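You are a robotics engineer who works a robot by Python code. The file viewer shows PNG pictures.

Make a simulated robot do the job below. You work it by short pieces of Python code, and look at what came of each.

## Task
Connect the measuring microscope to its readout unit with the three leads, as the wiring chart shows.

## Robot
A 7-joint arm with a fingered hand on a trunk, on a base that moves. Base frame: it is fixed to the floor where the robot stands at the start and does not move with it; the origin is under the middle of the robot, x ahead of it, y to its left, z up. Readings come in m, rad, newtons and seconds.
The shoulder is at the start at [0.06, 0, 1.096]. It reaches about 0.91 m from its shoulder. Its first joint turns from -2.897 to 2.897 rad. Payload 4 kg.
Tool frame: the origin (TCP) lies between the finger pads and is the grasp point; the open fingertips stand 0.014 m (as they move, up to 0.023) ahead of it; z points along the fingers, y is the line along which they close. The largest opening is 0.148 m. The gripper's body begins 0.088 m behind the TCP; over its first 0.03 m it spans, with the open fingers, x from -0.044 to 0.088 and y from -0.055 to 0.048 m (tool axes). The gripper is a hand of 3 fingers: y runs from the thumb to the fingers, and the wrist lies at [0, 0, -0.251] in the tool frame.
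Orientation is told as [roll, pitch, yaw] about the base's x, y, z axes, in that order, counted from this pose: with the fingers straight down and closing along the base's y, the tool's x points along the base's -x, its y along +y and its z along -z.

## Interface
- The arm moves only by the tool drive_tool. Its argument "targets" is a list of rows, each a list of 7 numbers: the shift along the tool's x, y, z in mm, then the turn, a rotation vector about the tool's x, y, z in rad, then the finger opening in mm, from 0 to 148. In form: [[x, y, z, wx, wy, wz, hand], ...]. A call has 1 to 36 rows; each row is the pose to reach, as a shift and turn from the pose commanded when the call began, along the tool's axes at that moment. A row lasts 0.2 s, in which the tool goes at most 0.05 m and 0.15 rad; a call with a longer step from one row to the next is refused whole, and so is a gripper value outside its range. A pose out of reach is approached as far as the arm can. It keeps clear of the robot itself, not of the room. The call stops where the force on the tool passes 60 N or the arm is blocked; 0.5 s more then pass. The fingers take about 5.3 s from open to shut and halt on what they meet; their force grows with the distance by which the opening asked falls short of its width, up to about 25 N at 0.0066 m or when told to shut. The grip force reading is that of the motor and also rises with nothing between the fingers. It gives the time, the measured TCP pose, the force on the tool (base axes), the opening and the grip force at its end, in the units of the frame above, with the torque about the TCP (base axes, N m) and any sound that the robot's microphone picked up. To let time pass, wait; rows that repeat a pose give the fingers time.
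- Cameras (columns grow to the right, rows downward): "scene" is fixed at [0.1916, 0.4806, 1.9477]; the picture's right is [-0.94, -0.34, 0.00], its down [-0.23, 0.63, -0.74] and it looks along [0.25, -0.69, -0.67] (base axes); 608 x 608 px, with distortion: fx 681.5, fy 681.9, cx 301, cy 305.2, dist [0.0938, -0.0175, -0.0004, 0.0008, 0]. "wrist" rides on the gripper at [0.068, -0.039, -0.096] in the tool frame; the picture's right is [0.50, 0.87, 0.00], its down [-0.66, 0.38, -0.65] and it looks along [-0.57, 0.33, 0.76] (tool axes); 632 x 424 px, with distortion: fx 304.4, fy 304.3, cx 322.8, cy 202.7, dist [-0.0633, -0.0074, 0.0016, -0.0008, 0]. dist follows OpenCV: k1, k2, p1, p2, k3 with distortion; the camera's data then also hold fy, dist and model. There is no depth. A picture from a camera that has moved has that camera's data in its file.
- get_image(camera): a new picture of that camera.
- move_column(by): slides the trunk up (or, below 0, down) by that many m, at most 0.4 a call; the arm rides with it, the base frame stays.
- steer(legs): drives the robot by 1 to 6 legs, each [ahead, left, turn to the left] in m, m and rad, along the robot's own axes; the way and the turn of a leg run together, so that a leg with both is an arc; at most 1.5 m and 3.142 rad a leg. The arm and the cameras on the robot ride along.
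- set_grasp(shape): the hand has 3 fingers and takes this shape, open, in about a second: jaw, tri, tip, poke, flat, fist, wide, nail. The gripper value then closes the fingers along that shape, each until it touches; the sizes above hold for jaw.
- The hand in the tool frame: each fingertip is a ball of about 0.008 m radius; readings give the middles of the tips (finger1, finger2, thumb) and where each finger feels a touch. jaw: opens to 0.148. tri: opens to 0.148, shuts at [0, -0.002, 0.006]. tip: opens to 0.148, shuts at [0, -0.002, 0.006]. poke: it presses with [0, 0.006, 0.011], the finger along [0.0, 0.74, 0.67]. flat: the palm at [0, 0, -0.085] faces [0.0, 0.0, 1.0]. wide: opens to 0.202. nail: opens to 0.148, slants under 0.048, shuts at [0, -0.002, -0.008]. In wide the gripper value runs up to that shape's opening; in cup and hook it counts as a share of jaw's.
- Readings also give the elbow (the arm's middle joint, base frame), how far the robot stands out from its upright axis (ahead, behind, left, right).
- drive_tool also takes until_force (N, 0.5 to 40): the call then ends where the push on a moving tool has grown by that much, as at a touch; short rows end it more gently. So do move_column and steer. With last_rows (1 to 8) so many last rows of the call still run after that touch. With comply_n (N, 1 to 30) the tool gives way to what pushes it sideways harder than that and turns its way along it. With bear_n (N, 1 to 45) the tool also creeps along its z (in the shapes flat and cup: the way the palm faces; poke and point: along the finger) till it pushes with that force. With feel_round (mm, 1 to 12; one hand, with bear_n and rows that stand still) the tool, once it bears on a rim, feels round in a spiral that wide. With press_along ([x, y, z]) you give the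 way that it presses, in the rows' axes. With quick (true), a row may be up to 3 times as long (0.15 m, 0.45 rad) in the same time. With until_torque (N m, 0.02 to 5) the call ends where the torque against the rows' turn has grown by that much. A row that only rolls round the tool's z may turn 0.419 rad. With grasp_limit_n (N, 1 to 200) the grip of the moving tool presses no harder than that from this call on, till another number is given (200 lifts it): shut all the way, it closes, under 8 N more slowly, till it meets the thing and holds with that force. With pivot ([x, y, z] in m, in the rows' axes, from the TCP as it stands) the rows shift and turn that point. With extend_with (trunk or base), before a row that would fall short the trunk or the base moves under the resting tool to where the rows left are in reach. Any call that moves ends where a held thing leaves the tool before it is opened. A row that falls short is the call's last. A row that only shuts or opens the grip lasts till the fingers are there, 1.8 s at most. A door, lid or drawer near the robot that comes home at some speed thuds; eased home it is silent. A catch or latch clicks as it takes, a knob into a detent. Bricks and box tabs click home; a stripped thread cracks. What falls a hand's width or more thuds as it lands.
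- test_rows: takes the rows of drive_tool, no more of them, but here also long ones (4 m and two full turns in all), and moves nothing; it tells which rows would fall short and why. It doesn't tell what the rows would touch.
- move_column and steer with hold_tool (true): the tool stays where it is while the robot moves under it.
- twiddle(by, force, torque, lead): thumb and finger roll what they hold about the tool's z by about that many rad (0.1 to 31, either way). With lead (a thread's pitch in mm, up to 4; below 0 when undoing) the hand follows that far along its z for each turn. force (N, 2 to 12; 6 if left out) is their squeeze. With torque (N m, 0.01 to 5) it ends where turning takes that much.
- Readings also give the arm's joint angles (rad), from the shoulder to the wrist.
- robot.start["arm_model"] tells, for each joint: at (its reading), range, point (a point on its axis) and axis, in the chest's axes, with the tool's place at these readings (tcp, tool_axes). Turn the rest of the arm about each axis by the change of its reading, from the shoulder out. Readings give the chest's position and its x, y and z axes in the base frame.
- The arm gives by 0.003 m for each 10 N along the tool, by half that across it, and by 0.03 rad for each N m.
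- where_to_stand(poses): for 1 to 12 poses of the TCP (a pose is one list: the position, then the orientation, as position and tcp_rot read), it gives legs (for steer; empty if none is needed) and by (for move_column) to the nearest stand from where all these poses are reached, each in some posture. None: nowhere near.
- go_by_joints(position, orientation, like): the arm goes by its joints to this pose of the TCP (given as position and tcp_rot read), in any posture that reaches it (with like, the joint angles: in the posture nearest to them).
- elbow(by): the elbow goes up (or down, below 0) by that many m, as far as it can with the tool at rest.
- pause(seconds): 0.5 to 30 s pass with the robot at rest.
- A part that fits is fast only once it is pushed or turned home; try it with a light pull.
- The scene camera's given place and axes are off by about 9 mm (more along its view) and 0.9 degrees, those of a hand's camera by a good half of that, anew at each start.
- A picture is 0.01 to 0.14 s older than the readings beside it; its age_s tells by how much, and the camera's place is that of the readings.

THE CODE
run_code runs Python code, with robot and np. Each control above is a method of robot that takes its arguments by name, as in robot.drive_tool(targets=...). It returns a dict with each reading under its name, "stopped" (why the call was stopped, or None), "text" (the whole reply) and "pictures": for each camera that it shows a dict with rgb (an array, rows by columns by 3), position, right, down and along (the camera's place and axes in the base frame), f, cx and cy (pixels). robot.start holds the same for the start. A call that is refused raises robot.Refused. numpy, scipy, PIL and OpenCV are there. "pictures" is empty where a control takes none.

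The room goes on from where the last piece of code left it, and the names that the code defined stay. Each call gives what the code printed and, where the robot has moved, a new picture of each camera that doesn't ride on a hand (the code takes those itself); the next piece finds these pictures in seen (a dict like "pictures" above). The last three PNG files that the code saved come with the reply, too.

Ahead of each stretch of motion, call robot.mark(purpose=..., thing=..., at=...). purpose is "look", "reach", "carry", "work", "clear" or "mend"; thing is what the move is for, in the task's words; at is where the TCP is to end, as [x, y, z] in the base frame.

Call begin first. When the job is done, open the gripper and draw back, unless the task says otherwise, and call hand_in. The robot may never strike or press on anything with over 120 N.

Request:
begin()

```text
The code runs in /workdir/runs/start0.
t: 0.0
position: [0.1086, -0.293, 1.2472]
tcp_rot: [0.0, 0.0, 0.001]
ft_force: [-0.2, 0.9, -0.5]
torque: [0.01, 0.01, -0.01]
grip_width: 0.1481
grip_force: 0.0
shape: jaw
fingertips: [[0.0701, 0.0405, 0.0058], [-0.0705, 0.0415, 0.0062], [-0.0002, -0.0815, 0.0057]]
joint angles: [0.065, -0.396, -0.925, 1.656, -0.318, 1.723, -2.571]
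elbow: [-0.0495, -0.0212, 1.4155]
trunk travel left (down, up): [-0.531, 0.059]
robot x, y, heading: [-0.0004, 0.0011, -0.001]
stands out: [0.261, 0.285, 0.343, 0.384]
chest position: [0.0004, -0.0006, 1.0954]
chest axes: [[1.0, 0.0, 0.0001], [0.0, 1.0, 0.0], [-0.0001, 0.0, 1.0]]
at 0 s; pictures: scene
```

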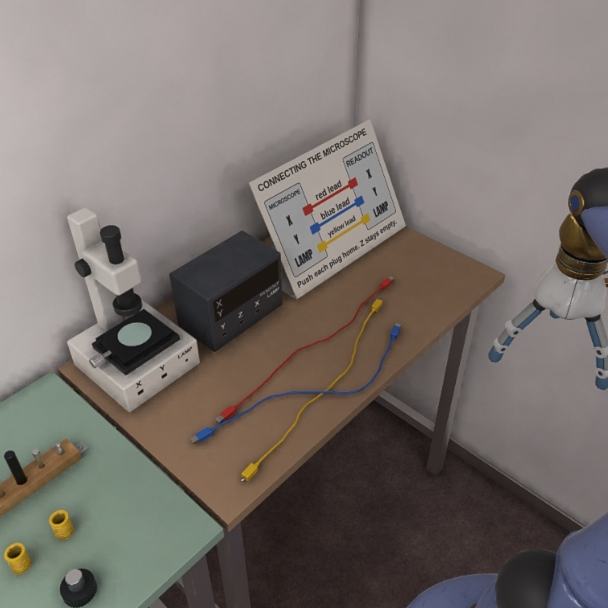

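```python
import cv2, json
from PIL import Image
s=robot.start
print({k:(v if k!='pictures' else None) for k,v in s.items()})
p=s['pictures']['scene']
print({k:v for k,v in p.items() if k!='rgb'})
r=robot.get_image(camera='wrist')
w=r['pictures']['wrist']
print({k:v for k,v in w.items() if k!='rgb'})
Image.fromarray(w['rgb']).save('w0.png')
im=Image.fromarray(p['rgb'])
im.crop((50,100,430,500)).resize((1330,1400),Image.LANCZOS).save('s0.png')
```

```text
{'stopped': None, 'text': 't: 0.0\nposition: [0.1086, -0.293, 1.2472]\ntcp_rot: [0.0, 0.0, 0.001]\nft_force: [-0.2, 0.9, -0.5]\ntorque: [0.01, 0.01, -0.01]\ngrip_width: 0.1481\ngrip_force: 0.0\nshape: jaw\nfingertips: [[0.0701, 0.0405, 0.0058], [-0.0705, 0.0415, 0.0062], [-0.0002, -0.0815, 0.0057]]\njoint angles: [0.065, -0.396, -0.925, 1.656, -0.318, 1.723, -2.571]\nelbow: [-0.0495, -0.0212, 1.4155]\ntrunk travel left (down, up): [-0.531, 0.059]\nrobot x, y, heading: [-0.0004, 0.0011, -0.001]\nstands out: [0.261, 0.285, 0.343, 0.384]\nchest position: [0.0004, -0.0006, 1.0954]\nchest axes: [[1.0, 0.0, 0.0001], [0.0, 1.0, 0.0], [-0.0001, 0.0, 1.0]]', 't': 0.0, 'position': [0.1086, -0.293, 1.2472], 'tcp_rot': [0.0, 0.0, 0.001], 'ft_force': [-0.2, 0.9, -0.5], 'torque': [0.01, 0.01, -0.01], 'grip_width': 0.1481, 'grip_force': 0.0, 'shape': 'jaw', 'fingertips': [[0.0701, 0.0405, 0.0058], [-0.0705, 0.0415, 0.0062], [-0.0002, -0.0815, 0.0057]], 'joint angles': [0.065, -0.396, -0.925, 1.656, -0.318, 1.723, -2.571], 'elbow': [-0.0495, -0.0212, 1.4155], 'trunk travel left (down, up)': [-0.531, 0.059], 'robot x, y, heading': [-0.0004, 0.0011, -0.001], 'stands out': [0.261, 0.285, 0.343, 0.384], 'chest position': [0.0004, -0.0006, 1.0954], 'chest axes': [[1.0, 0.0, 0.0001], [0.0, 1.0, 0.0], [-0.0001, 0.0, 1.0]], 'pictures': None, 'arm_model':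 {'at': [0.06458, -0.39602, -0.92572, 1.65719, -0.31695, 1.72281, -2.57139], 'range': [[-2.86234, 2.86234], [-1.46608, 2.05949], [-2.56563, 2.56563], [0.03491, 2.56563], [-2.86234, 2.86234], [-2.00713, 2.00713], [-3.00197, 3.00197]], 'point': [[0.0601, 0.0, -0.1617], [0.0601, 0.0, 0.0002], [0.0212, 0.0025, 0.0934], [-0.0511, -0.0221, 0.3192], [-0.0083, -0.1099, 0.3692], [0.1089, -0.2929, 0.4025], [0.1089, -0.2929, 0.3325]], 'axis': [[-0.0001, 0.0, -1.0], [0.0645, 0.9979, 0.0], [-0.3848, 0.0249, 0.9227], [0.7745, 0.5524, 0.3081], [0.5333, -0.8323, 0.1514], [0.842, 0.5395, 0.0001], [0.0, 0.0001, -1.0]], 'slides': [False, False, False, False, False, False, False], 'tcp': [0.109, -0.2929, 0.1518], 'tool_axes': [[-1.0, 0.0002, 0.0], [0.0002, 1.0, 0.0001], [0.0, 0.0001, -1.0]]}}
{'position': array([0.1916, 0.4806, 1.9477]), 'right': array([-0.9403, -0.3404,  0.    ]), 'down': array([-0.2297,  0.6346, -0.7379]), 'along': array([ 0.2512, -0.6938, -0.6749]), 'f': 681.5, 'cx': 301.0, 'cy': 305.2, 'fy': 681.9, 'dist': array([ 0.0938, -0.0175, -0.0004,  0.0008,  0.    ]), 'model': 'radial', 'age_s': 0.037}
{'position': array([ 0.0412, -0.3312,  1.3428]), 'right': array([-5.004e-01,  8.657e-01,  1.000e-04]), 'down': array([0.6556, 0.3788, 0.6533]), 'along': array([ 0.5655,  0.3269, -0.7571]), 'f': 304.4, 'cx': 322.8, 'cy': 202.7, 'fy': 304.3, 'dist': array([-0.0633, -0.0074,  0.0016, -0.0008,  0.    ]), 'model': 'radial', 'age_s': 0.053}
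at 0 s; pictures: w0.png, s0.png
```

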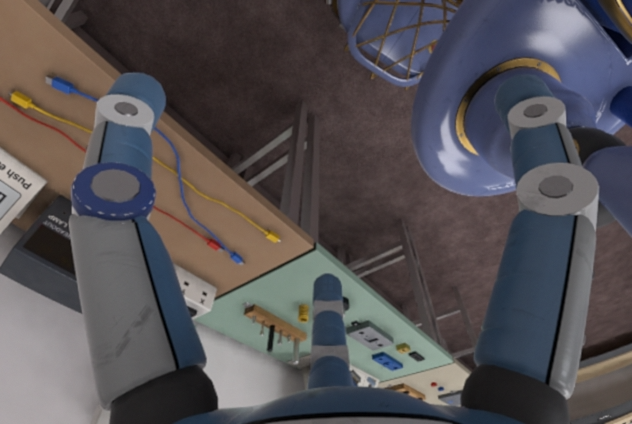

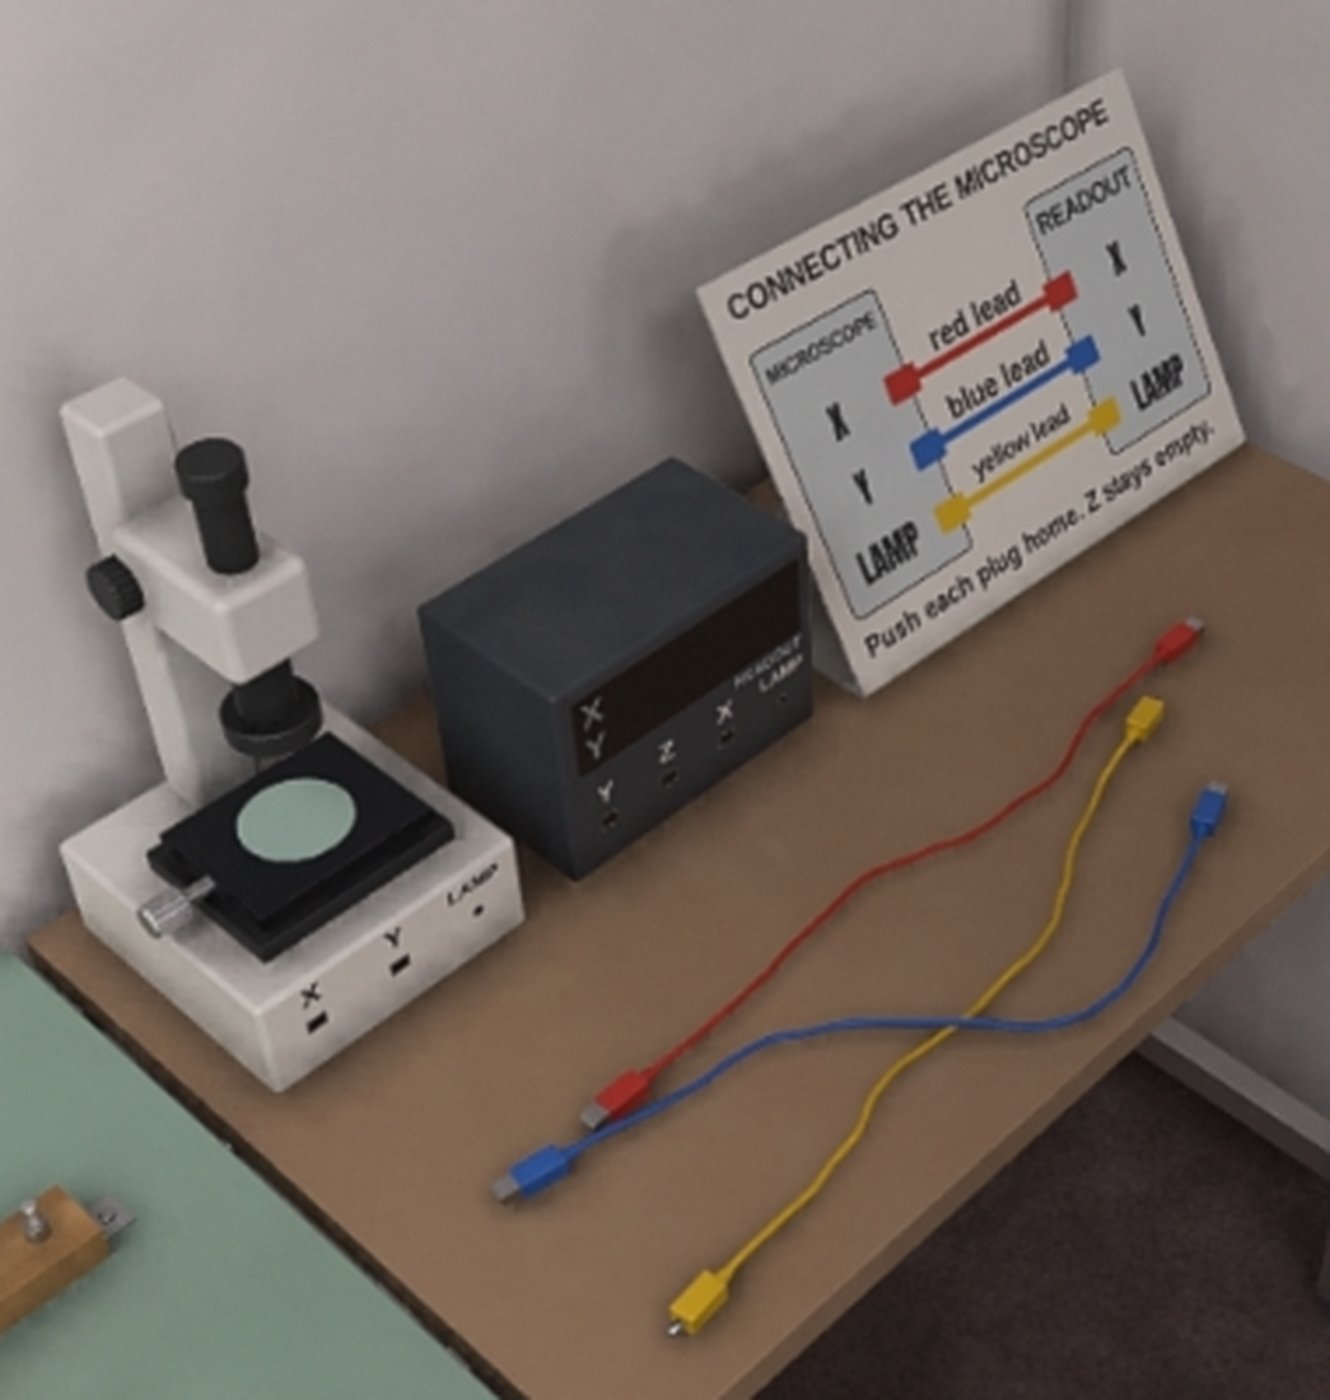

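```python
def crop(rgb,box,sc,name,grid=0,gain=1.0):
    x0,y0,x1,y1=box
    a=np.clip(rgb[y0:y1,x0:x1].astype(float)*gain,0,255).astype(np.uint8)
    b=cv2.resize(a,None,fx=sc,fy=sc,interpolation=cv2.INTER_CUBIC)
    if grid:
        for x in range((x0//grid+1)*grid,x1,grid):
            X=int((x-x0+.5)*sc); cv2.line(b,(X,0),(X,10),(255,255,255),1); cv2.putText(b,str(x),(X-12,22),0,0.4,(255,255,255),1)
            for y in range((y0//grid+1)*grid,y1,grid):
                Y=int((y-y0+.5)*sc); cv2.circle(b,(X,Y),1,(0,255,0),-1)
        for y in range((y0//grid+1)*grid,y1,grid):
            Y=int((y-y0+.5)*sc); cv2.line(b,(0,Y),(10,Y),(255,255,255),1); cv2.putText(b,str(y),(12,Y+4),0,0.4,(255,255,255),1)
    if name: Image.fromarray(b).save(name)
    return b
def avgimg(cam,n=8):
    ps=[robot.get_image(camera=cam)['pictures'][cam] for i in range(n)]
    q=dict(ps[-1]); q['rgb']=np.clip(np.mean([x['rgb'].astype(float) for x in ps],0)+.5,0,255).astype(np.uint8)
    return q
S0=avgimg('scene'); W0=avgimg('wrist')
crop(S0['rgb'],(100,260,310,500),6,'a.png',20,1.3)
crop(S0['rgb'],(350,260,420,350),12,'b.png',10,1.3)
crop(W0['rgb'],(0,40,330,340),4,'c.png',20,1.3)
```

```text
at 0 s; pictures: a.png, b.png, c.png
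```

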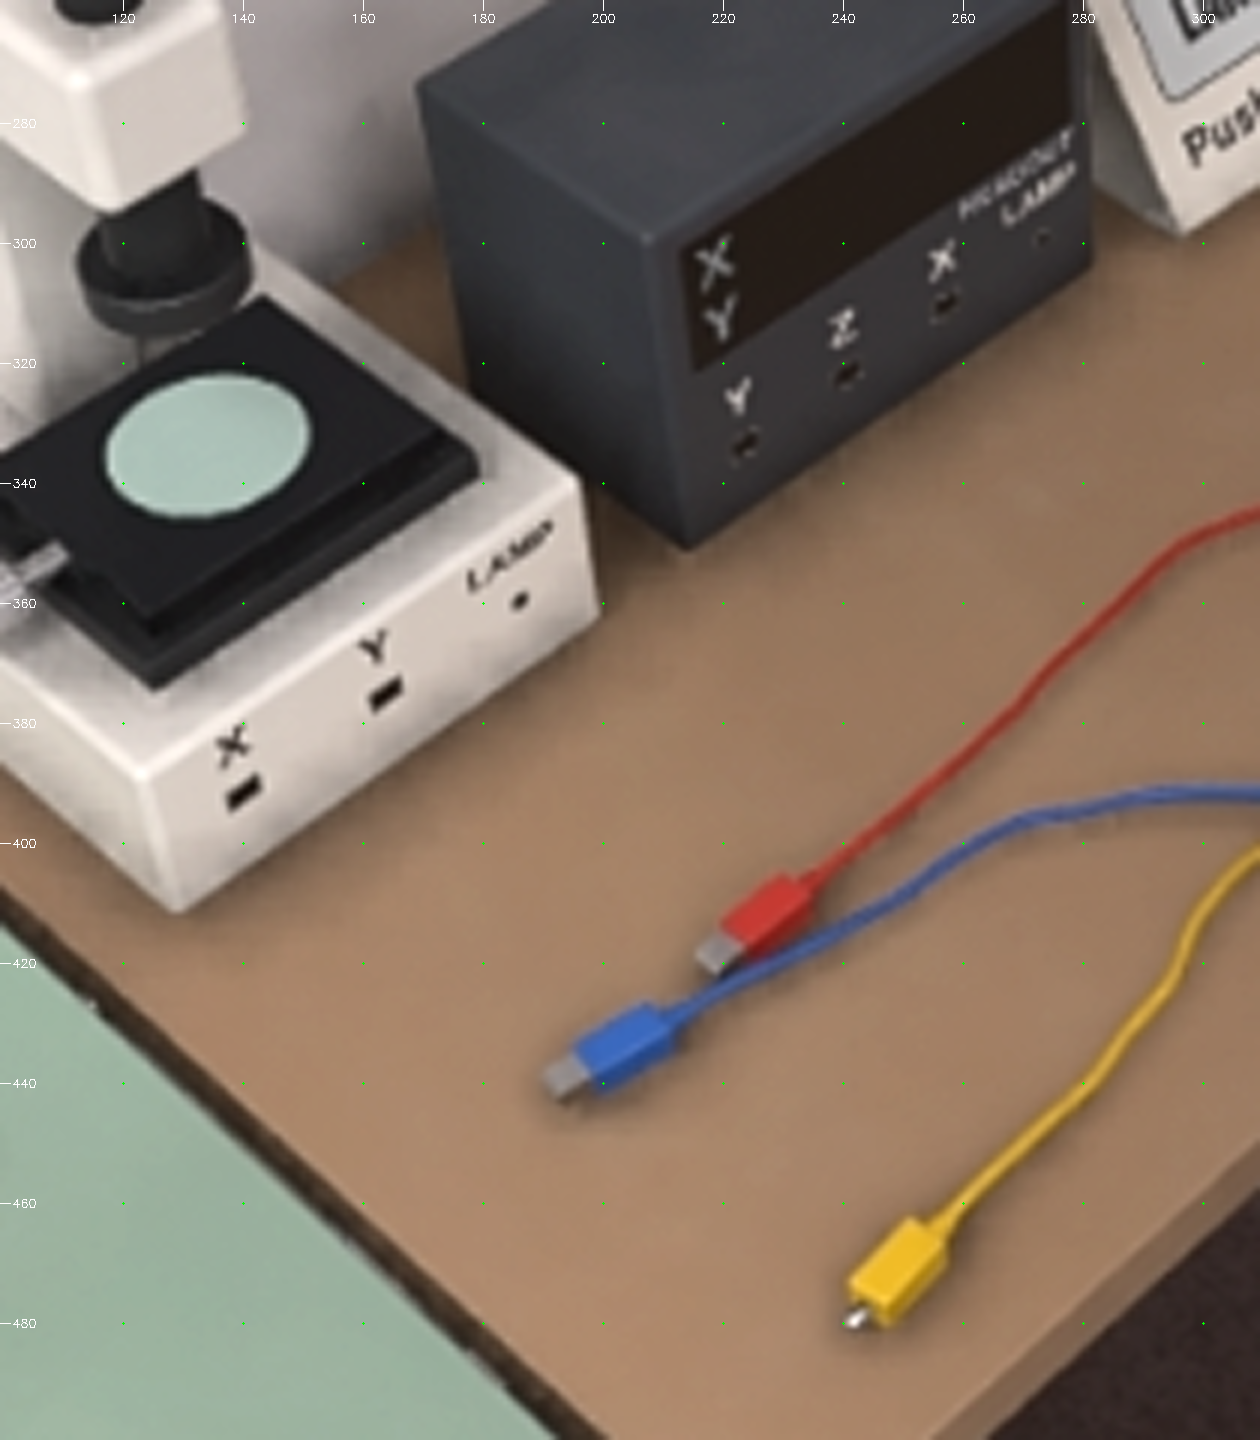

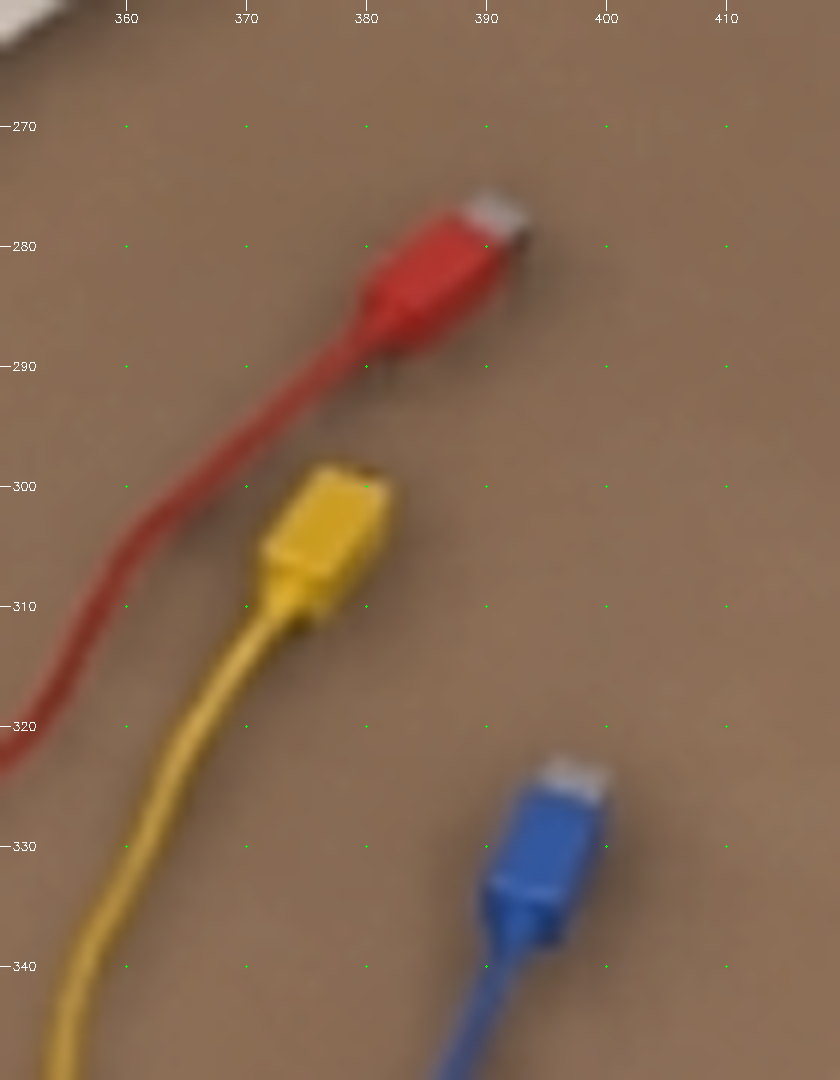

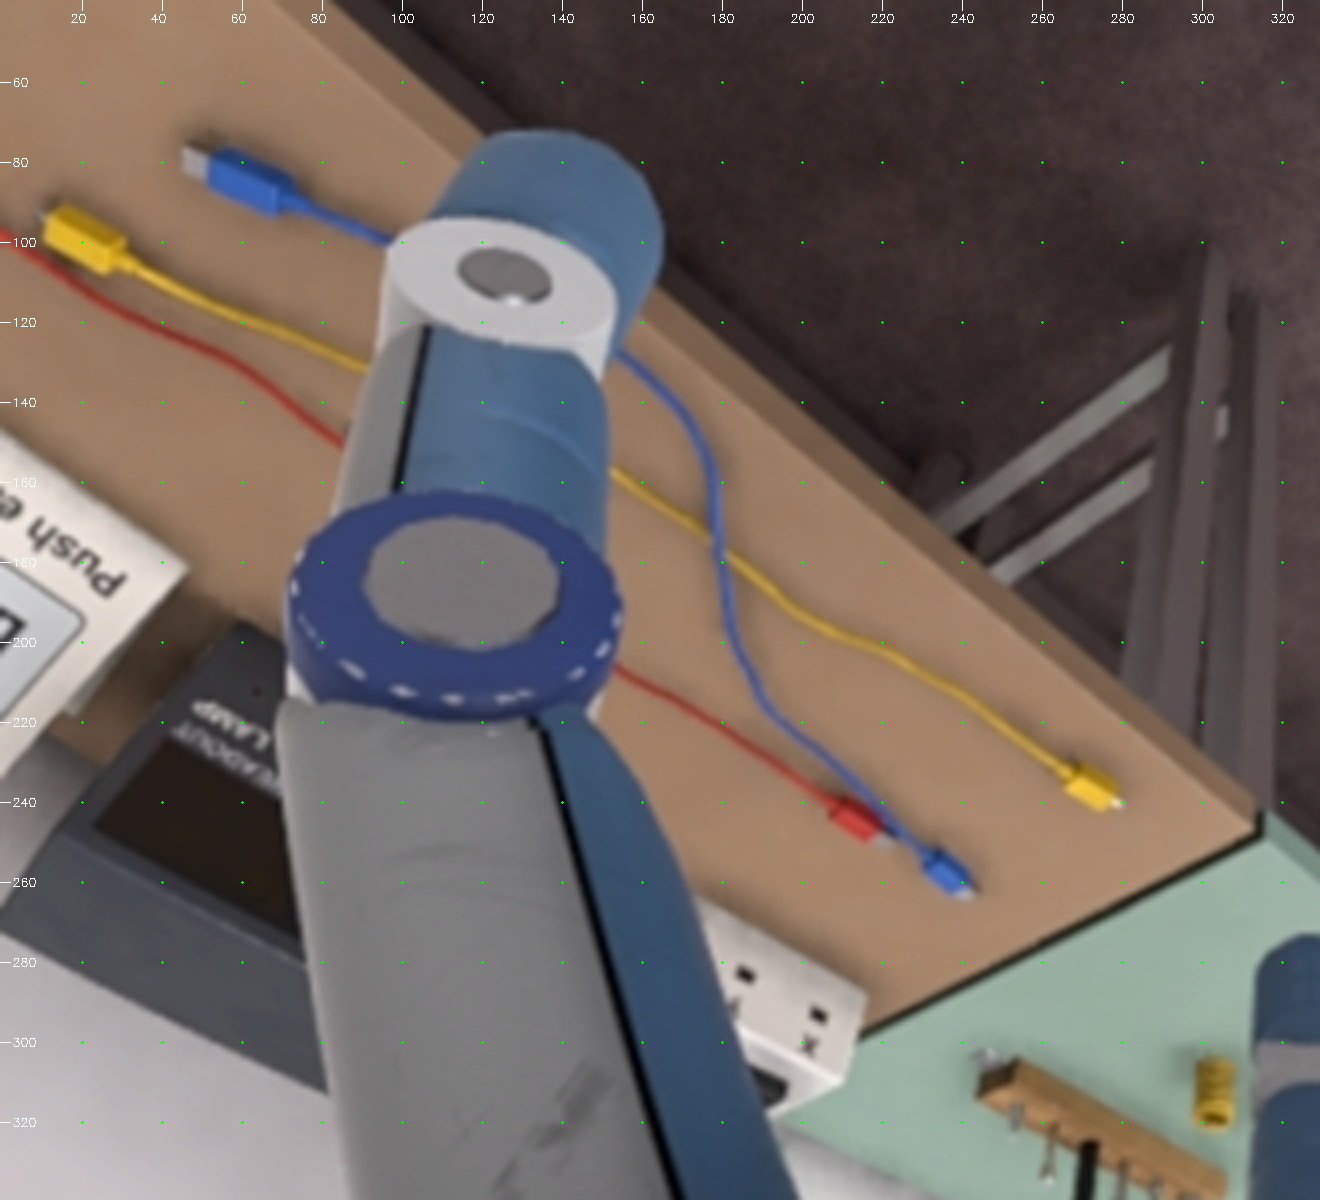

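```python
from scipy.spatial.transform import Rotation as Rot
from scipy.optimize import least_squares
np.set_printoptions(precision=4,suppress=True,linewidth=150)
def KD(p): return np.array([[p['f'],0,p['cx']],[0,p['fy'],p['cy']],[0,0,1.]]),np.array(p['dist'],float)
def camR(p):
    R=np.array([p['right'],p['down'],p['along']]).T
    u,_,v=np.linalg.svd(R); return u@v
def ray(p,uv):
    K,D=KD(p)
    n=cv2.undistortPointsIter(np.array(uv,float).reshape(1,1,2),K,D,None,None,(3,50,1e-9)).ravel()
    d=camR(p)@np.array([n[0],n[1],1]); return np.array(p['position']),d/np.linalg.norm(d)
def proj(p,X):
    K,D=KD(p); X=np.atleast_2d(X)
    c=(X-p['position'])@camR(p)
    return cv2.projectPoints(c.reshape(-1,1,3),np.zeros(3),np.zeros(3),K,D)[0].reshape(-1,2)
def tri(obs):
    A=np.zeros((3,3));b=np.zeros(3);rs=[ray(p,uv) for p,uv in obs]
    for o,d in rs:
        M=np.eye(3)-np.outer(d,d);A+=M;b+=M@o
    X=np.linalg.solve(A,b)
    return X,[round(float(np.linalg.norm(np.cross(X-o,d)))*1000,1) for o,d in rs]
def onz(p,uv,z):
    o,d=ray(p,uv); return o+d*(z-o[2])/d[2]
pairs={'blueB':((395,329.5),(61,85.5)),'yelB':((376.7,302.7),(20,100)),'redA':((226.5,410.5),(213,245)),'blueA':((203,432.5),(235.5,258)),'yelA':((248.3,469.5),(272,237)),
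'mX':((140,391.5),(204,293)),'mY':((163.7,375),(185.7,283)),'rL':((273.3,299.2),(63.7,212.3)),'chart':((296.5,298.5),(46.5,181)),'mcorner':((129,411.5),(216.5,288)),'rcorner':((281.5,303.5),(59,194)),'cross':((324,392),(179,177))}
for k,(a,b) in pairs.items(): print(k,*tri([(S0,a),(W0,b)]))
```

```text
blueB [ 0.3642 -0.601   0.8972] [4.4, 4.4]
yelB [ 0.4235 -0.6688  0.8987] [3.0, 3.0]
redA [ 0.6276 -0.2837  0.8743] [3.3, 3.3]
blueA [ 0.6493 -0.2215  0.8716] [3.7, 3.7]
yelA [ 0.5345 -0.1745  0.8716] [4.4, 4.4]
mX [ 0.7995 -0.2522  0.8979] [2.4, 2.4]
mY [ 0.7752 -0.3054  0.9001] [2.5, 2.5]
rL [ 0.645  -0.586   0.9114] [2.7, 2.7]
chart [ 0.6077 -0.6372  0.8822] [3.0, 3.0]
mcorner [ 0.8134 -0.2226  0.8643] [2.6, 2.6]
rcorner [ 0.6367 -0.6143  0.878 ] [3.7, 3.7]
cross [ 0.4612 -0.3956  0.8783] [6.8, 6.8]
at 0 s; pictures: none, as the robot has not moved
```

```python
def topdown(p,z,x0,x1,y0,y1,res,name,grid=0.1,gain=1.2):
    # picture up = +x, left = +y
    xs=np.arange(x1,x0,-res); ys=np.arange(y1,y0,-res)
    X,Y=np.meshgrid(xs,ys,indexing='ij')
    P=np.stack([X.ravel(),Y.ravel(),np.full(X.size,z)],1)
    c=(P-p['position'])@camR(p); n=c[:,:2]/c[:,2:]; r2=(n**2).sum(1); k1,k2,p1,p2,k3=p['dist']
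    f=1+k1*r2+k2*r2**2
    u=p['f']*(n[:,0]*f+2*p1*n[:,0]*n[:,1]+p2*(r2+2*n[:,0]**2))+p['cx']; v=p['fy']*(n[:,1]*f+p1*(r2+2*n[:,1]**2)+2*p2*n[:,0]*n[:,1])+p['cy']
    bad=(c[:,2]<=0)|(r2>3); u[bad]=-10
    b=cv2.remap(p['rgb'],u.reshape(X.shape).astype(np.float32),v.reshape(X.shape).astype(np.float32),cv2.INTER_CUBIC)
    b=np.clip(b*gain,0,255).astype(np.uint8)
    if grid:
        for x in np.arange(np.ceil(x0/grid)*grid,x1,grid):
            i=int(round((x1-x)/res)); cv2.putText(b,'x%.2f'%x,(2,i),0,0.4,(255,255,255),1)
            for y in np.arange(np.ceil(y0/grid)*grid,y1,grid):
                j=int(round((y1-y)/res)); cv2.circle(b,(j,i),2,(0,255,0),-1)
        for y in np.arange(np.ceil(y0/grid)*grid,y1,grid):
            j=int(round((y1-y)/res)); cv2.putText(b,'y%.2f'%y,(j-20,12),0,0.4,(255,255,255),1)
    if name: Image.fromarray(b).save(name)
    return b
topdown(S0,0.875,-0.1,1.1,-1.1,0.2,0.001,'a.png')
for n,uv in {'tFL':(229,528),'tFR':(505,276),'tBL':(57,369),'tBR':(406,226)}.items(): print(n,onz(S0,uv,0.875))
print(onz(S0,(436,473),0))
print([a for a in dir(robot) if not a.startswith('_')])
```

```text
tFL [ 0.5148 -0.0512  0.875 ]
tFR [ 0.1616 -0.8889  0.875 ]
tBL [ 1.004  -0.2622  0.875 ]
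tBR [ 0.4345 -1.0105  0.875 ]
[ 0.2159 -0.8997  0.    ]
['Refused', 'start']
at 0 s; pictures: a.png
```

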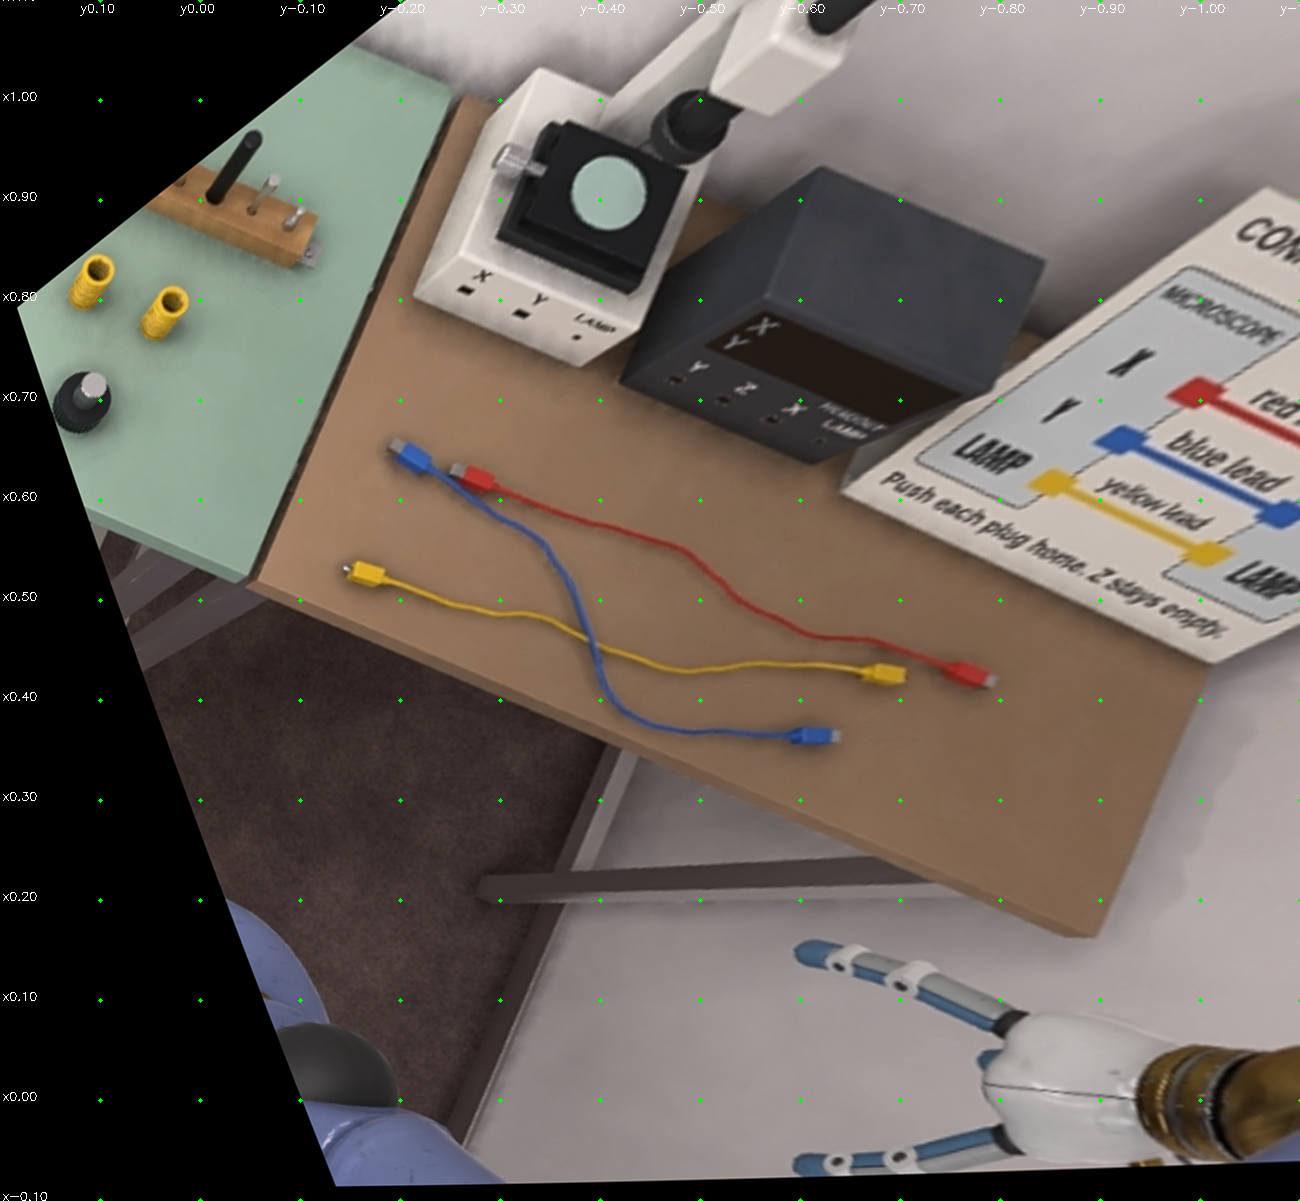

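```python
AM=robot.start['arm_model']
q0=np.array(AM['at']); QR=np.array(AM['range']); PT=np.array(AM['point']); AX=np.array(AM['axis']); AX/=np.linalg.norm(AX,axis=1)[:,None]
T0=np.array(AM['tcp']); R0=np.array(AM['tool_axes']).T
def fk(q,full=False):
    R=np.eye(3);t=np.zeros(3);pts=[];axs=[]
    for i in range(7):
        pts.append(R@PT[i]+t); axs.append(R@AX[i])
        Ri=Rot.from_rotvec(AX[i]*(q[i]-q0[i])).as_matrix()
        t=R@(PT[i]-Ri@PT[i])+t; R=R@Ri
    if full: return R@T0+t,R@R0,np.array(pts),np.array(axs)
    return R@T0+t,R@R0
RD=np.diag([-1.,1,-1])
def rpy2R(e): return Rot.from_euler('xyz',e).as_matrix()@RD
def R2rpy(R): return Rot.from_matrix(R@RD).as_euler('xyz')
def Rz(a): return Rot.from_rotvec([0,0,a]).as_matrix()
Z=np.array([0,0,1.])
FD={'f1':np.array([np.sqrt(3)/2,.5,0]),'f2':np.array([-np.sqrt(3)/2,.5,0]),'th':np.array([0,-1.,0])}
def graspR(head,lean,top='f1'):
    a=np.array([np.cos(head),np.sin(head),0]); z=np.sin(lean)*a-np.cos(lean)*Z; t=np.cos(lean)*a+np.sin(lean)*Z
    e=FD[top]
    return np.array([t,np.cross(z,t),z]).T@np.array([e,np.cross(Z,e),Z])
def ikstep(q,p,R,n=30):
    q=q.copy(); mid=QR.mean(1); hr=(QR[:,1]-QR[:,0])/2
    for i in range(n):
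        pp,RR,pts,axs=fk(q,True)
        e=np.r_[p-pp,0.3*Rot.from_matrix(R@RR.T).as_rotvec()]
        J=np.r_[np.cross(axs,pp-pts).T,0.3*axs.T]
        Ji=J.T@np.linalg.inv(J@J.T+1e-4*np.eye(6))
        g=-((q-mid)/hr)**3*0.05
        q=np.clip(q+np.clip(Ji@e+(np.eye(7)-Ji@J)@g*(i<5),-.2,.2),QR[:,0],QR[:,1])
        if i>5 and np.linalg.norm(e)<1e-4: break
    return q,np.linalg.norm(e)
D=np.radians
H=D(-23.5)
plugs={'redA':([0.622,-0.278],72),'blueA':([0.642,-0.212],62),'yelA':([0.527,-0.168],83),'blueB':([0.365,-0.61],-90),'yelB':([0.425,-0.68],-97),'redB':([0.427,-0.76],-108)}
socks={'redA':[0.785,-0.245],'blueA':[0.762,-0.298],'yelA':[0.74,-0.35],'blueB':[0.695,-0.445],'redB':[0.652,-0.535],'yelB':[0.632,-0.58]}
def sim(base,hd,zc,top,lean=D(45)):
    Rb=Rz(hd); ob=np.array([*base,zc]); q=q0.copy(); p,R=fk(q); out=[]
    for k in ['redA','redB','blueA','blueB','yelA','yelB']:
        for nm,P,h in [(k,np.r_[plugs[k][0],0.89],D(plugs[k][1])),('s',np.r_[socks[k],0.91],H)]:
            p1=Rb.T@(P-ob); R1=Rb.T@graspR(h,lean,top); rv=Rot.from_matrix(R1@R.T).as_rotvec(); em=0
            for s in np.linspace(0,1,15)[1:]:
                q,e=ikstep(q,p+(p1-p)*s,Rot.from_rotvec(rv*s).as_matrix()@R); em=max(em,e)
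            p,R=p1,R1; print(nm,q.round(2),round(em,3))
for top in ['f1','th']:
    print(top); sim([0.03,-0.23],H,1.095,top)
```

```text
f1
redA [-0.14  0.87 -0.15  1.56  1.06  1.11 -1.28] 0.0
s [-0.81  0.92 -0.39  1.45  2.42 -0.22 -0.76] 0.0
redB [ 0.1   0.89 -0.29  1.56  2.2  -0.65 -0.12] 0.0
s [ 0.27  0.7   0.26  1.85  0.36 -0.19  0.52] 0.0
blueA [ 0.55  1.18  1.09  1.71 -0.38  0.5  -0.09] 0.0
s [-0.91  0.94 -0.68  1.59  0.94  0.1   0.8 ] 0.0
blueB [-0.6   0.76 -0.86  2.31  1.09 -0.18  1.09] 0.0
s [-0.25  0.71 -0.13  1.82  0.29 -0.16  0.92] 0.0
yelA [ 0.71  1.34  1.32  1.95 -0.73  0.73 -0.04] 0.0
s [-0.67  0.81 -0.43  1.69  0.66 -0.04  0.86] 0.0
yelB [-0.65  1.22 -1.21  1.91  1.04  0.36  1.43] 0.0
s [ 0.37  0.71  0.26  1.83 -0.04 -0.15  0.85] 0.0
th
redA [-0.08  0.86 -0.07  1.56  1.    1.08  0.84] 0.0
s [-0.83  0.92 -0.42  1.45  2.5  -0.21  1.27] 0.0
redB [ 0.03  0.91 -0.4   1.56  2.32 -0.6   1.91] 0.0
s [ 0.38  0.73  0.39  1.85  0.61 -0.23  2.31] 0.0
blueA [0.39 0.99 0.8  1.71 0.28 0.49 1.49] 0.0
s [-0.    0.94  0.68  1.59  1.31 -0.7   1.78] 0.0
blueB [ 0.66  0.62  0.56  2.31  1.27 -0.94  2.62] 0.0
s [ 0.44  0.88  0.8   1.82  1.07 -0.57  1.79] 0.0
yelA [0.43 0.88 0.8  1.95 0.34 0.61 1.18] 0.0
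s [ 0.29  1.04  0.97  1.69  1.14 -0.83  1.7 ] 0.0
yelB [ 0.78  0.87  0.75  1.91  1.39 -1.14  2.34] 0.0
s [ 0.79  0.9   0.83  1.83  1.   -0.36  1.6 ] 0.0
at 0 s; pictures: none, as the robot has not moved
```

```python
U=np.array([np.cos(H),np.sin(H),0]);V=np.cross(Z,U)
for uv in [(376,400),(470,462),(577,532)]:
    X=onz(S0,uv,0);print(X,X@U,X@V)
for zc in [0.95,0.88]:
    print(zc); sim([0.03,-0.22],H,zc,'f1')
a=topdown(S0,0,-0.6,0.9,-1.1,0.5,0.003,None,0.2,1.8);b=topdown(W0,0,-0.6,0.9,-1.1,0.5,0.003,None,0.2,1.8)
Image.fromarray(np.hstack([a,b])).save('a.png')
```

```text
[ 0.4828 -1.1313  0.    ] 0.8938584157692882 -0.8449417609815054
[ 0.1182 -0.9819 -0.    ] 0.4999396269617374 -0.8533347723570311
[-0.2241 -0.8442  0.    ] 0.13108189242392188 -0.8635389095545161
0.95
redA [-0.16  0.63 -0.22  1.48  0.95  1.32 -1.03] 0.0
s [-1.14  0.93 -1.1   1.36  0.79  0.55  1.1 ] 0.0
redB [-0.42  1.15 -1.42  1.46  0.67  0.81  1.74] 0.0
s [-0.08  0.44 -0.22  1.74  0.69  0.23  0.35] 0.0
blueA [ 0.25  0.6   0.56  1.64  0.62  0.84 -0.64] 0.0
s [-0.98  0.73 -0.84  1.5   0.48  0.39  1.16] 0.0
blueB [-1.02  0.74 -1.54  2.23  0.54  0.32  1.47] 0.0
s [-0.49  0.48 -0.47  1.72  0.5   0.22  0.75] 0.0
yelA [ 0.48  0.52  0.84  1.88  0.5   0.96 -0.83] 0.0
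s [-0.84  0.62 -0.71  1.6   0.43  0.3   1.07] 0.0
yelB [-0.7   0.94 -1.38  1.83  0.55  0.55  1.64] 0.0
s [0.21 0.45 0.02 1.72 0.57 0.24 0.35] 0.0
0.88
redA [-0.16  0.56 -0.23  1.38  0.91  1.44 -0.9 ] 0.0
s [-1.08  0.8  -1.    1.24  0.49  0.66  1.28] 0.0
redB [-0.39  0.99 -1.38  1.36  0.46  0.9   1.81] 0.0
s [-0.28  0.38 -0.48  1.63  0.6   0.43  0.49] 0.0
blueA [-0.05  0.46  0.14  1.54  0.81  1.08 -0.65] 0.0
s [-0.94  0.62 -0.78  1.38  0.24  0.54  1.31] 0.0
blueB [-1.15  0.61 -1.7   2.12  0.17  0.48  1.71] 0.0
s [-0.6   0.43 -0.63  1.61  0.41  0.41  0.85] 0.0
yelA [-0.02  0.29  0.19  1.79  0.77  1.26 -0.93] 0.0
s [-0.81  0.53 -0.68  1.49  0.21  0.47  1.23] 0.0
yelB [-0.71  0.76 -1.38  1.73  0.25  0.66  1.8 ] 0.0
s [-0.03  0.38 -0.29  1.61  0.59  0.45  0.41] 0.0
at 0 s; pictures: a.png
```

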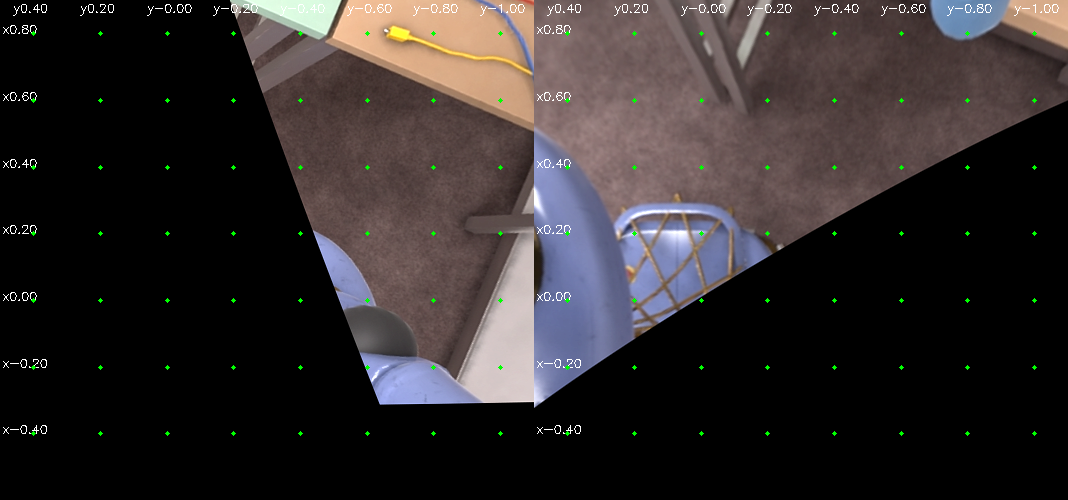

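```python
views={}
last=None
def show(r):
    global last; last=r
    print('stop',r['stopped'],'t',r['t'],'p',r['position'],'rot',r['tcp_rot'],'F',r['ft_force'],'T',r['torque'],'w',r['grip_width'],'gf',r['grip_force'],'q',r['joint angles'])
def snap(name,n=6):
    rs=[robot.get_image(camera='wrist') for i in range(n)]
    ps=[x['pictures']['wrist'] for x in rs]
    q=dict(ps[-1]); q['rgbf']=np.mean([x['rgb'].astype(np.float32) for x in ps[1:]],0); q['rgb']=np.clip(q['rgbf']+.5,0,255).astype(np.uint8)
    q['read']={k:v for k,v in rs[-1].items() if k!='pictures'}; q['last']={k:v for k,v in last.items() if k!='pictures'}
    views[name]=q; return q
robot.mark(purpose='reach',thing='the leads on the table',at=[0.03,-0.53,1.07])
r=robot.steer(legs=[[0.094,-0.207,-0.41]]); show(r); print(r['text'])
snap('a1')
r=robot.move_column(by=-0.18); show(r); print(r['text'])
v=snap('a2'); print(v['read'])
Image.fromarray(np.vstack([views['a1']['rgb'],views['a2']['rgb']])).resize((948,1272),Image.LANCZOS).save('a.png')
```

```text
stop None t 2.0 p [0.0318, -0.5365, 1.2462] rot [-0.001, -0.001, -0.409] F [0.0, 0.4, 0.2] T [0.05, 0.0, 0.01] w 0.1481 gf 0.1 q [0.065, -0.396, -0.925, 1.656, -0.318, 1.723, -2.571]
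t: 2.0
position: [0.0318, -0.5365, 1.2462]
tcp_rot: [-0.001, -0.001, -0.409]
ft_force: [0.0, 0.4, 0.2]
torque: [0.05, 0.0, 0.01]
grip_width: 0.1481
grip_force: 0.1
shape: jaw
fingertips: [[0.0701, 0.0405, 0.0058], [-0.0705, 0.0415, 0.0062], [-0.0002, -0.0815, 0.0057]]
joint angles: [0.065, -0.396, -0.925, 1.656, -0.318, 1.723, -2.571]
elbow: [-0.0074, -0.225, 1.415]
trunk travel left (down, up): [-0.531, 0.059]
robot x, y, heading: [0.0517, -0.2226, -0.411]
stands out: [0.261, 0.344, 0.343, 0.384]
chest position: [0.048, -0.2253, 1.0959]
chest axes: [[0.918, -0.3966, 0.0], [0.3966, 0.918, 0.0003], [-0.0001, -0.0003, 1.0]]
stop None t 4.8 p [0.032, -0.5361, 1.068] rot [-0.001, -0.001, -0.409] F [-0.2, 0.4, 0.6] T [-0.01, -0.04, 0.01] w 0.1481 gf 0.0 q [0.063, -0.398, -0.927, 1.66, -0.318, 1.721, -2.569]
t: 4.8
position: [0.032, -0.5361, 1.068]
tcp_rot: [-0.001, -0.001, -0.409]
ft_force: [-0.2, 0.4, 0.6]
torque: [-0.01, -0.04, 0.01]
grip_width: 0.1481
grip_force: 0.0
shape: jaw
fingertips: [[0.0701, 0.0405, 0.0058], [-0.0705, 0.0415, 0.0062], [-0.0002, -0.0815, 0.0057]]
joint angles: [0.063, -0.398, -0.927, 1.66, -0.318, 1.721, -2.569]
elbow: [-0.0064, -0.2233, 1.2355]
trunk travel left (down, up): [-0.351, 0.239]
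robot x, y, heading: [0.0501, -0.2249, -0.408]
stands out: [0.261, 0.344, 0.343, 0.384]
chest position: [0.0474, -0.2245, 0.9159]
chest axes: [[0.9182, -0.3961, 0.0001], [0.3961, 0.9182, 0.0], [-0.0001, 0.0, 1.0]]
{'stopped': None, 'text': 'taken', 'taken': ''}
at 5 s; pictures: scene, a.png
```

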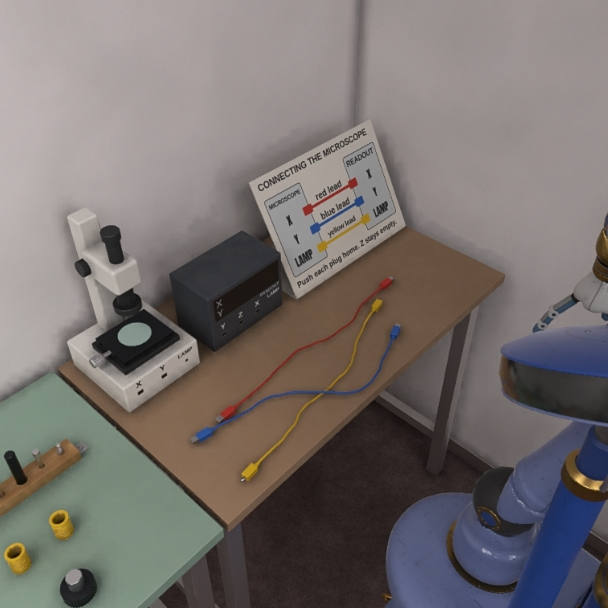

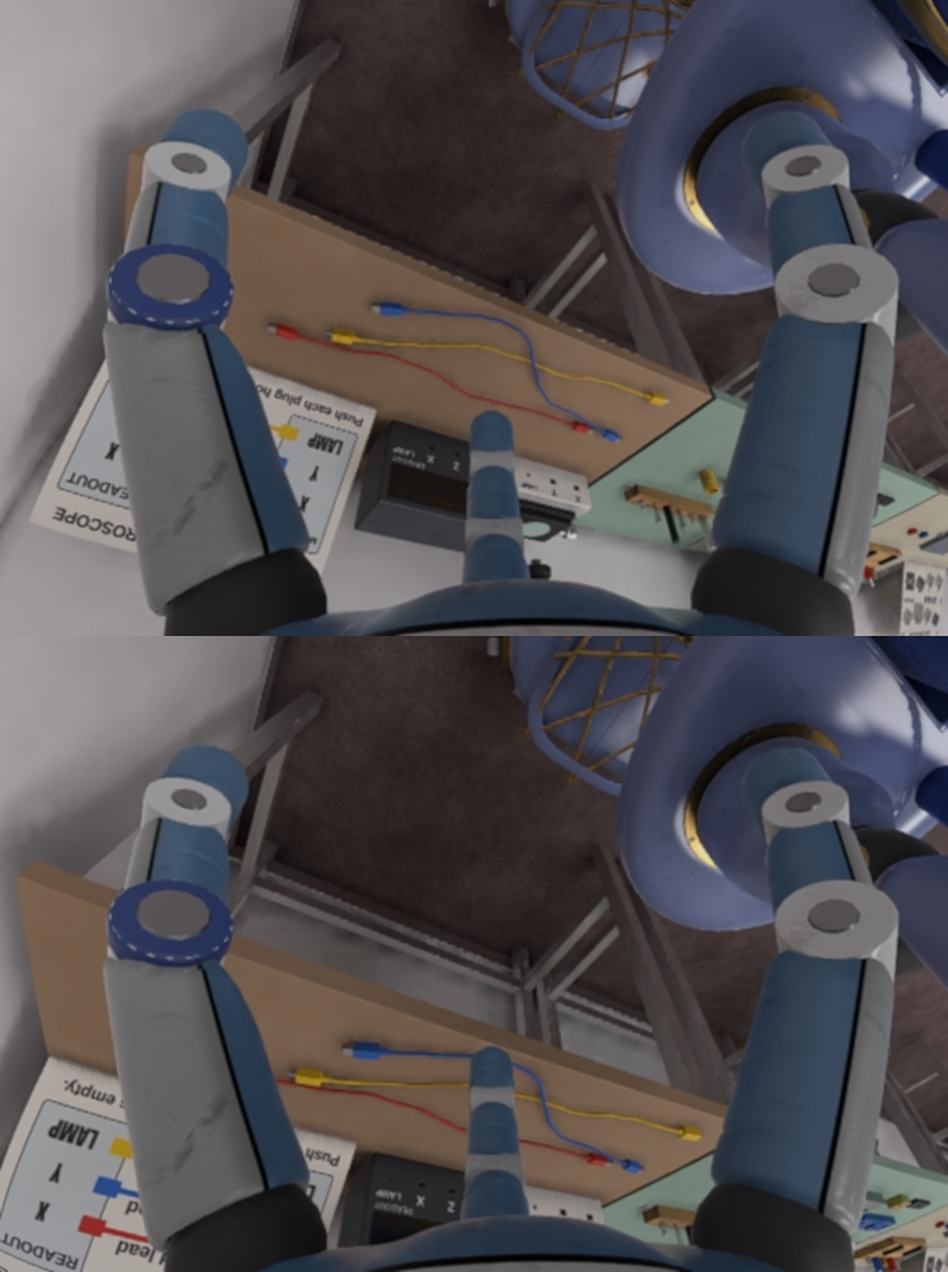

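```python
def uvz(u,v,z): return U*u+V*v+Z*z
def touvz(X): return np.array([X@U,X@V,X[2]])
def pose(r=None):
    r=r or last; return np.array(r['position']),rpy2R(r['tcp_rot'])
G=148.
def mkrows(wps,g=None,vmax=0.04,wmax=0.11,ease=True,start=None,gspan=(0,1),smooth=0):
    p0,R0_=start or pose()
    P=[p0]+[np.array(w[0],float) for w in wps]; Rs=[R0_]+[w[1] for w in wps]
    dp=[];dR=[]
    for i in range(len(wps)):
        rv=Rot.from_matrix(Rs[i+1]@Rs[i].T).as_rotvec()
        vm=wps[i][2] if len(wps[i])>2 else vmax
        L=max(np.linalg.norm(P[i+1]-P[i])/vm,np.linalg.norm(rv)/wmax,0.05); n=max(2,int(round(L*20)))
        for s in np.arange(n)/n: dp.append(P[i]+(P[i+1]-P[i])*s); dR.append(Rot.from_rotvec(rv*s).as_matrix()@Rs[i])
    dp.append(P[-1]);dR.append(Rs[-1])
    X=np.array([np.r_[R0_.T@(p-p0)*1000,Rot.from_matrix(R0_.T@R).as_rotvec()] for p,R in zip(dp,dR)])
    if ease:
        k=int(min(20*max(2,smooth),len(X))); Xp=np.r_[np.repeat(X[:1],k,0),X,np.repeat(X[-1:],k,0)]
        X=np.array([np.convolve(Xp[:,j],np.ones(k)/k,'valid') for j in range(6)]).T
    n=max(1,int(np.ceil((len(X)-1)/20)))
    idx=np.linspace(0,len(X)-1,n+1)[1:]
    X=np.array([np.interp(idx,np.arange(len(X)),X[:,j]) for j in range(6)]).T
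    g=G if g is None else g
    s=np.clip((np.arange(1,n+1)/n-gspan[0])/(gspan[1]-gspan[0]),0,1)
    return [[*map(float,x),float(G+(g-G)*t)] for x,t in zip(X,s)]
def go(wps,g=None,vmax=0.04,wmax=0.11,ease=True,gspan=(0,1),smooth=0,test=False,**kw):
    global G
    rows=mkrows(wps,g,vmax,wmax,ease,None,gspan,smooth)
    if test:
        print(len(rows),robot.test_rows(targets=rows)['text']); return
    r=robot.drive_tool(targets=rows,**kw); G=rows[-1][6]; show(r); return r
p,R=pose()
Rg=graspR(D(72),D(45)); rv=Rot.from_matrix(Rg@R.T).as_rotvec(); print(touvz(p),rv)
Rm=Rot.from_rotvec(rv*0.75).as_matrix()@R
go([(uvz(0.58,-0.24,1.01),Rm),(uvz(0.68,-0.06,0.95),Rg)],test=True)
robot.mark(purpose='reach',thing='red lead, microscope plug',at=[0.62,-0.28,0.89])
r=go([(uvz(0.58,-0.24,1.01),Rm)],g=95); print(r['text'])
v=snap('a3'); crop(v['rgb'],(0,0,632,424),2,'a.png',50,1.2)
```

```text
[ 0.2431 -0.4789  1.068 ] [ 0.8053  0.1313 -0.9014]
18 every row is in reach
fingertips at the last pose, as now bent (base frame): [[0.618, -0.267, 1.004], [0.659, -0.372, 0.917], [0.524, -0.328, 0.917]]
stop None t 8.6 p [0.436, -0.4522, 1.0095] rot [0.395, 0.465, -1.008] F [-1.0, -0.9, 0.2] T [0.01, -0.02, 0.01] w 0.0956 gf 0.0 q [-0.019, 0.351, -0.611, 1.412, 0.62, 1.876, -1.428]
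t: 8.6
position: [0.436, -0.4522, 1.0095]
tcp_rot: [0.395, 0.465, -1.008]
ft_force: [-1.0, -0.9, 0.2]
torque: [0.01, -0.02, 0.01]
grip_width: 0.0956
grip_force: 0.0
shape: jaw
fingertips: [[0.0484, 0.0276, 0.0051], [-0.048, 0.0273, 0.0064], [-0.0002, -0.0556, 0.0057]]
joint angles: [-0.019, 0.351, -0.611, 1.412, 0.62, 1.876, -1.428]
elbow: [0.226, -0.3217, 1.2227]
joints allow a turn about the tool's z of: [4.538, -1.571]
trunk travel left (down, up): [-0.351, 0.239]
robot x, y, heading: [0.0501, -0.2249, -0.408]
stands out: [0.535, 0.344, 0.343, 0.31]
chest position: [0.0475, -0.2245, 0.9159]
chest axes: [[0.9182, -0.3961, -0.0001], [0.3961, 0.9182, -0.0001], [0.0001, 0.0, 1.0]]
at 9 s; pictures: scene, a.png
```

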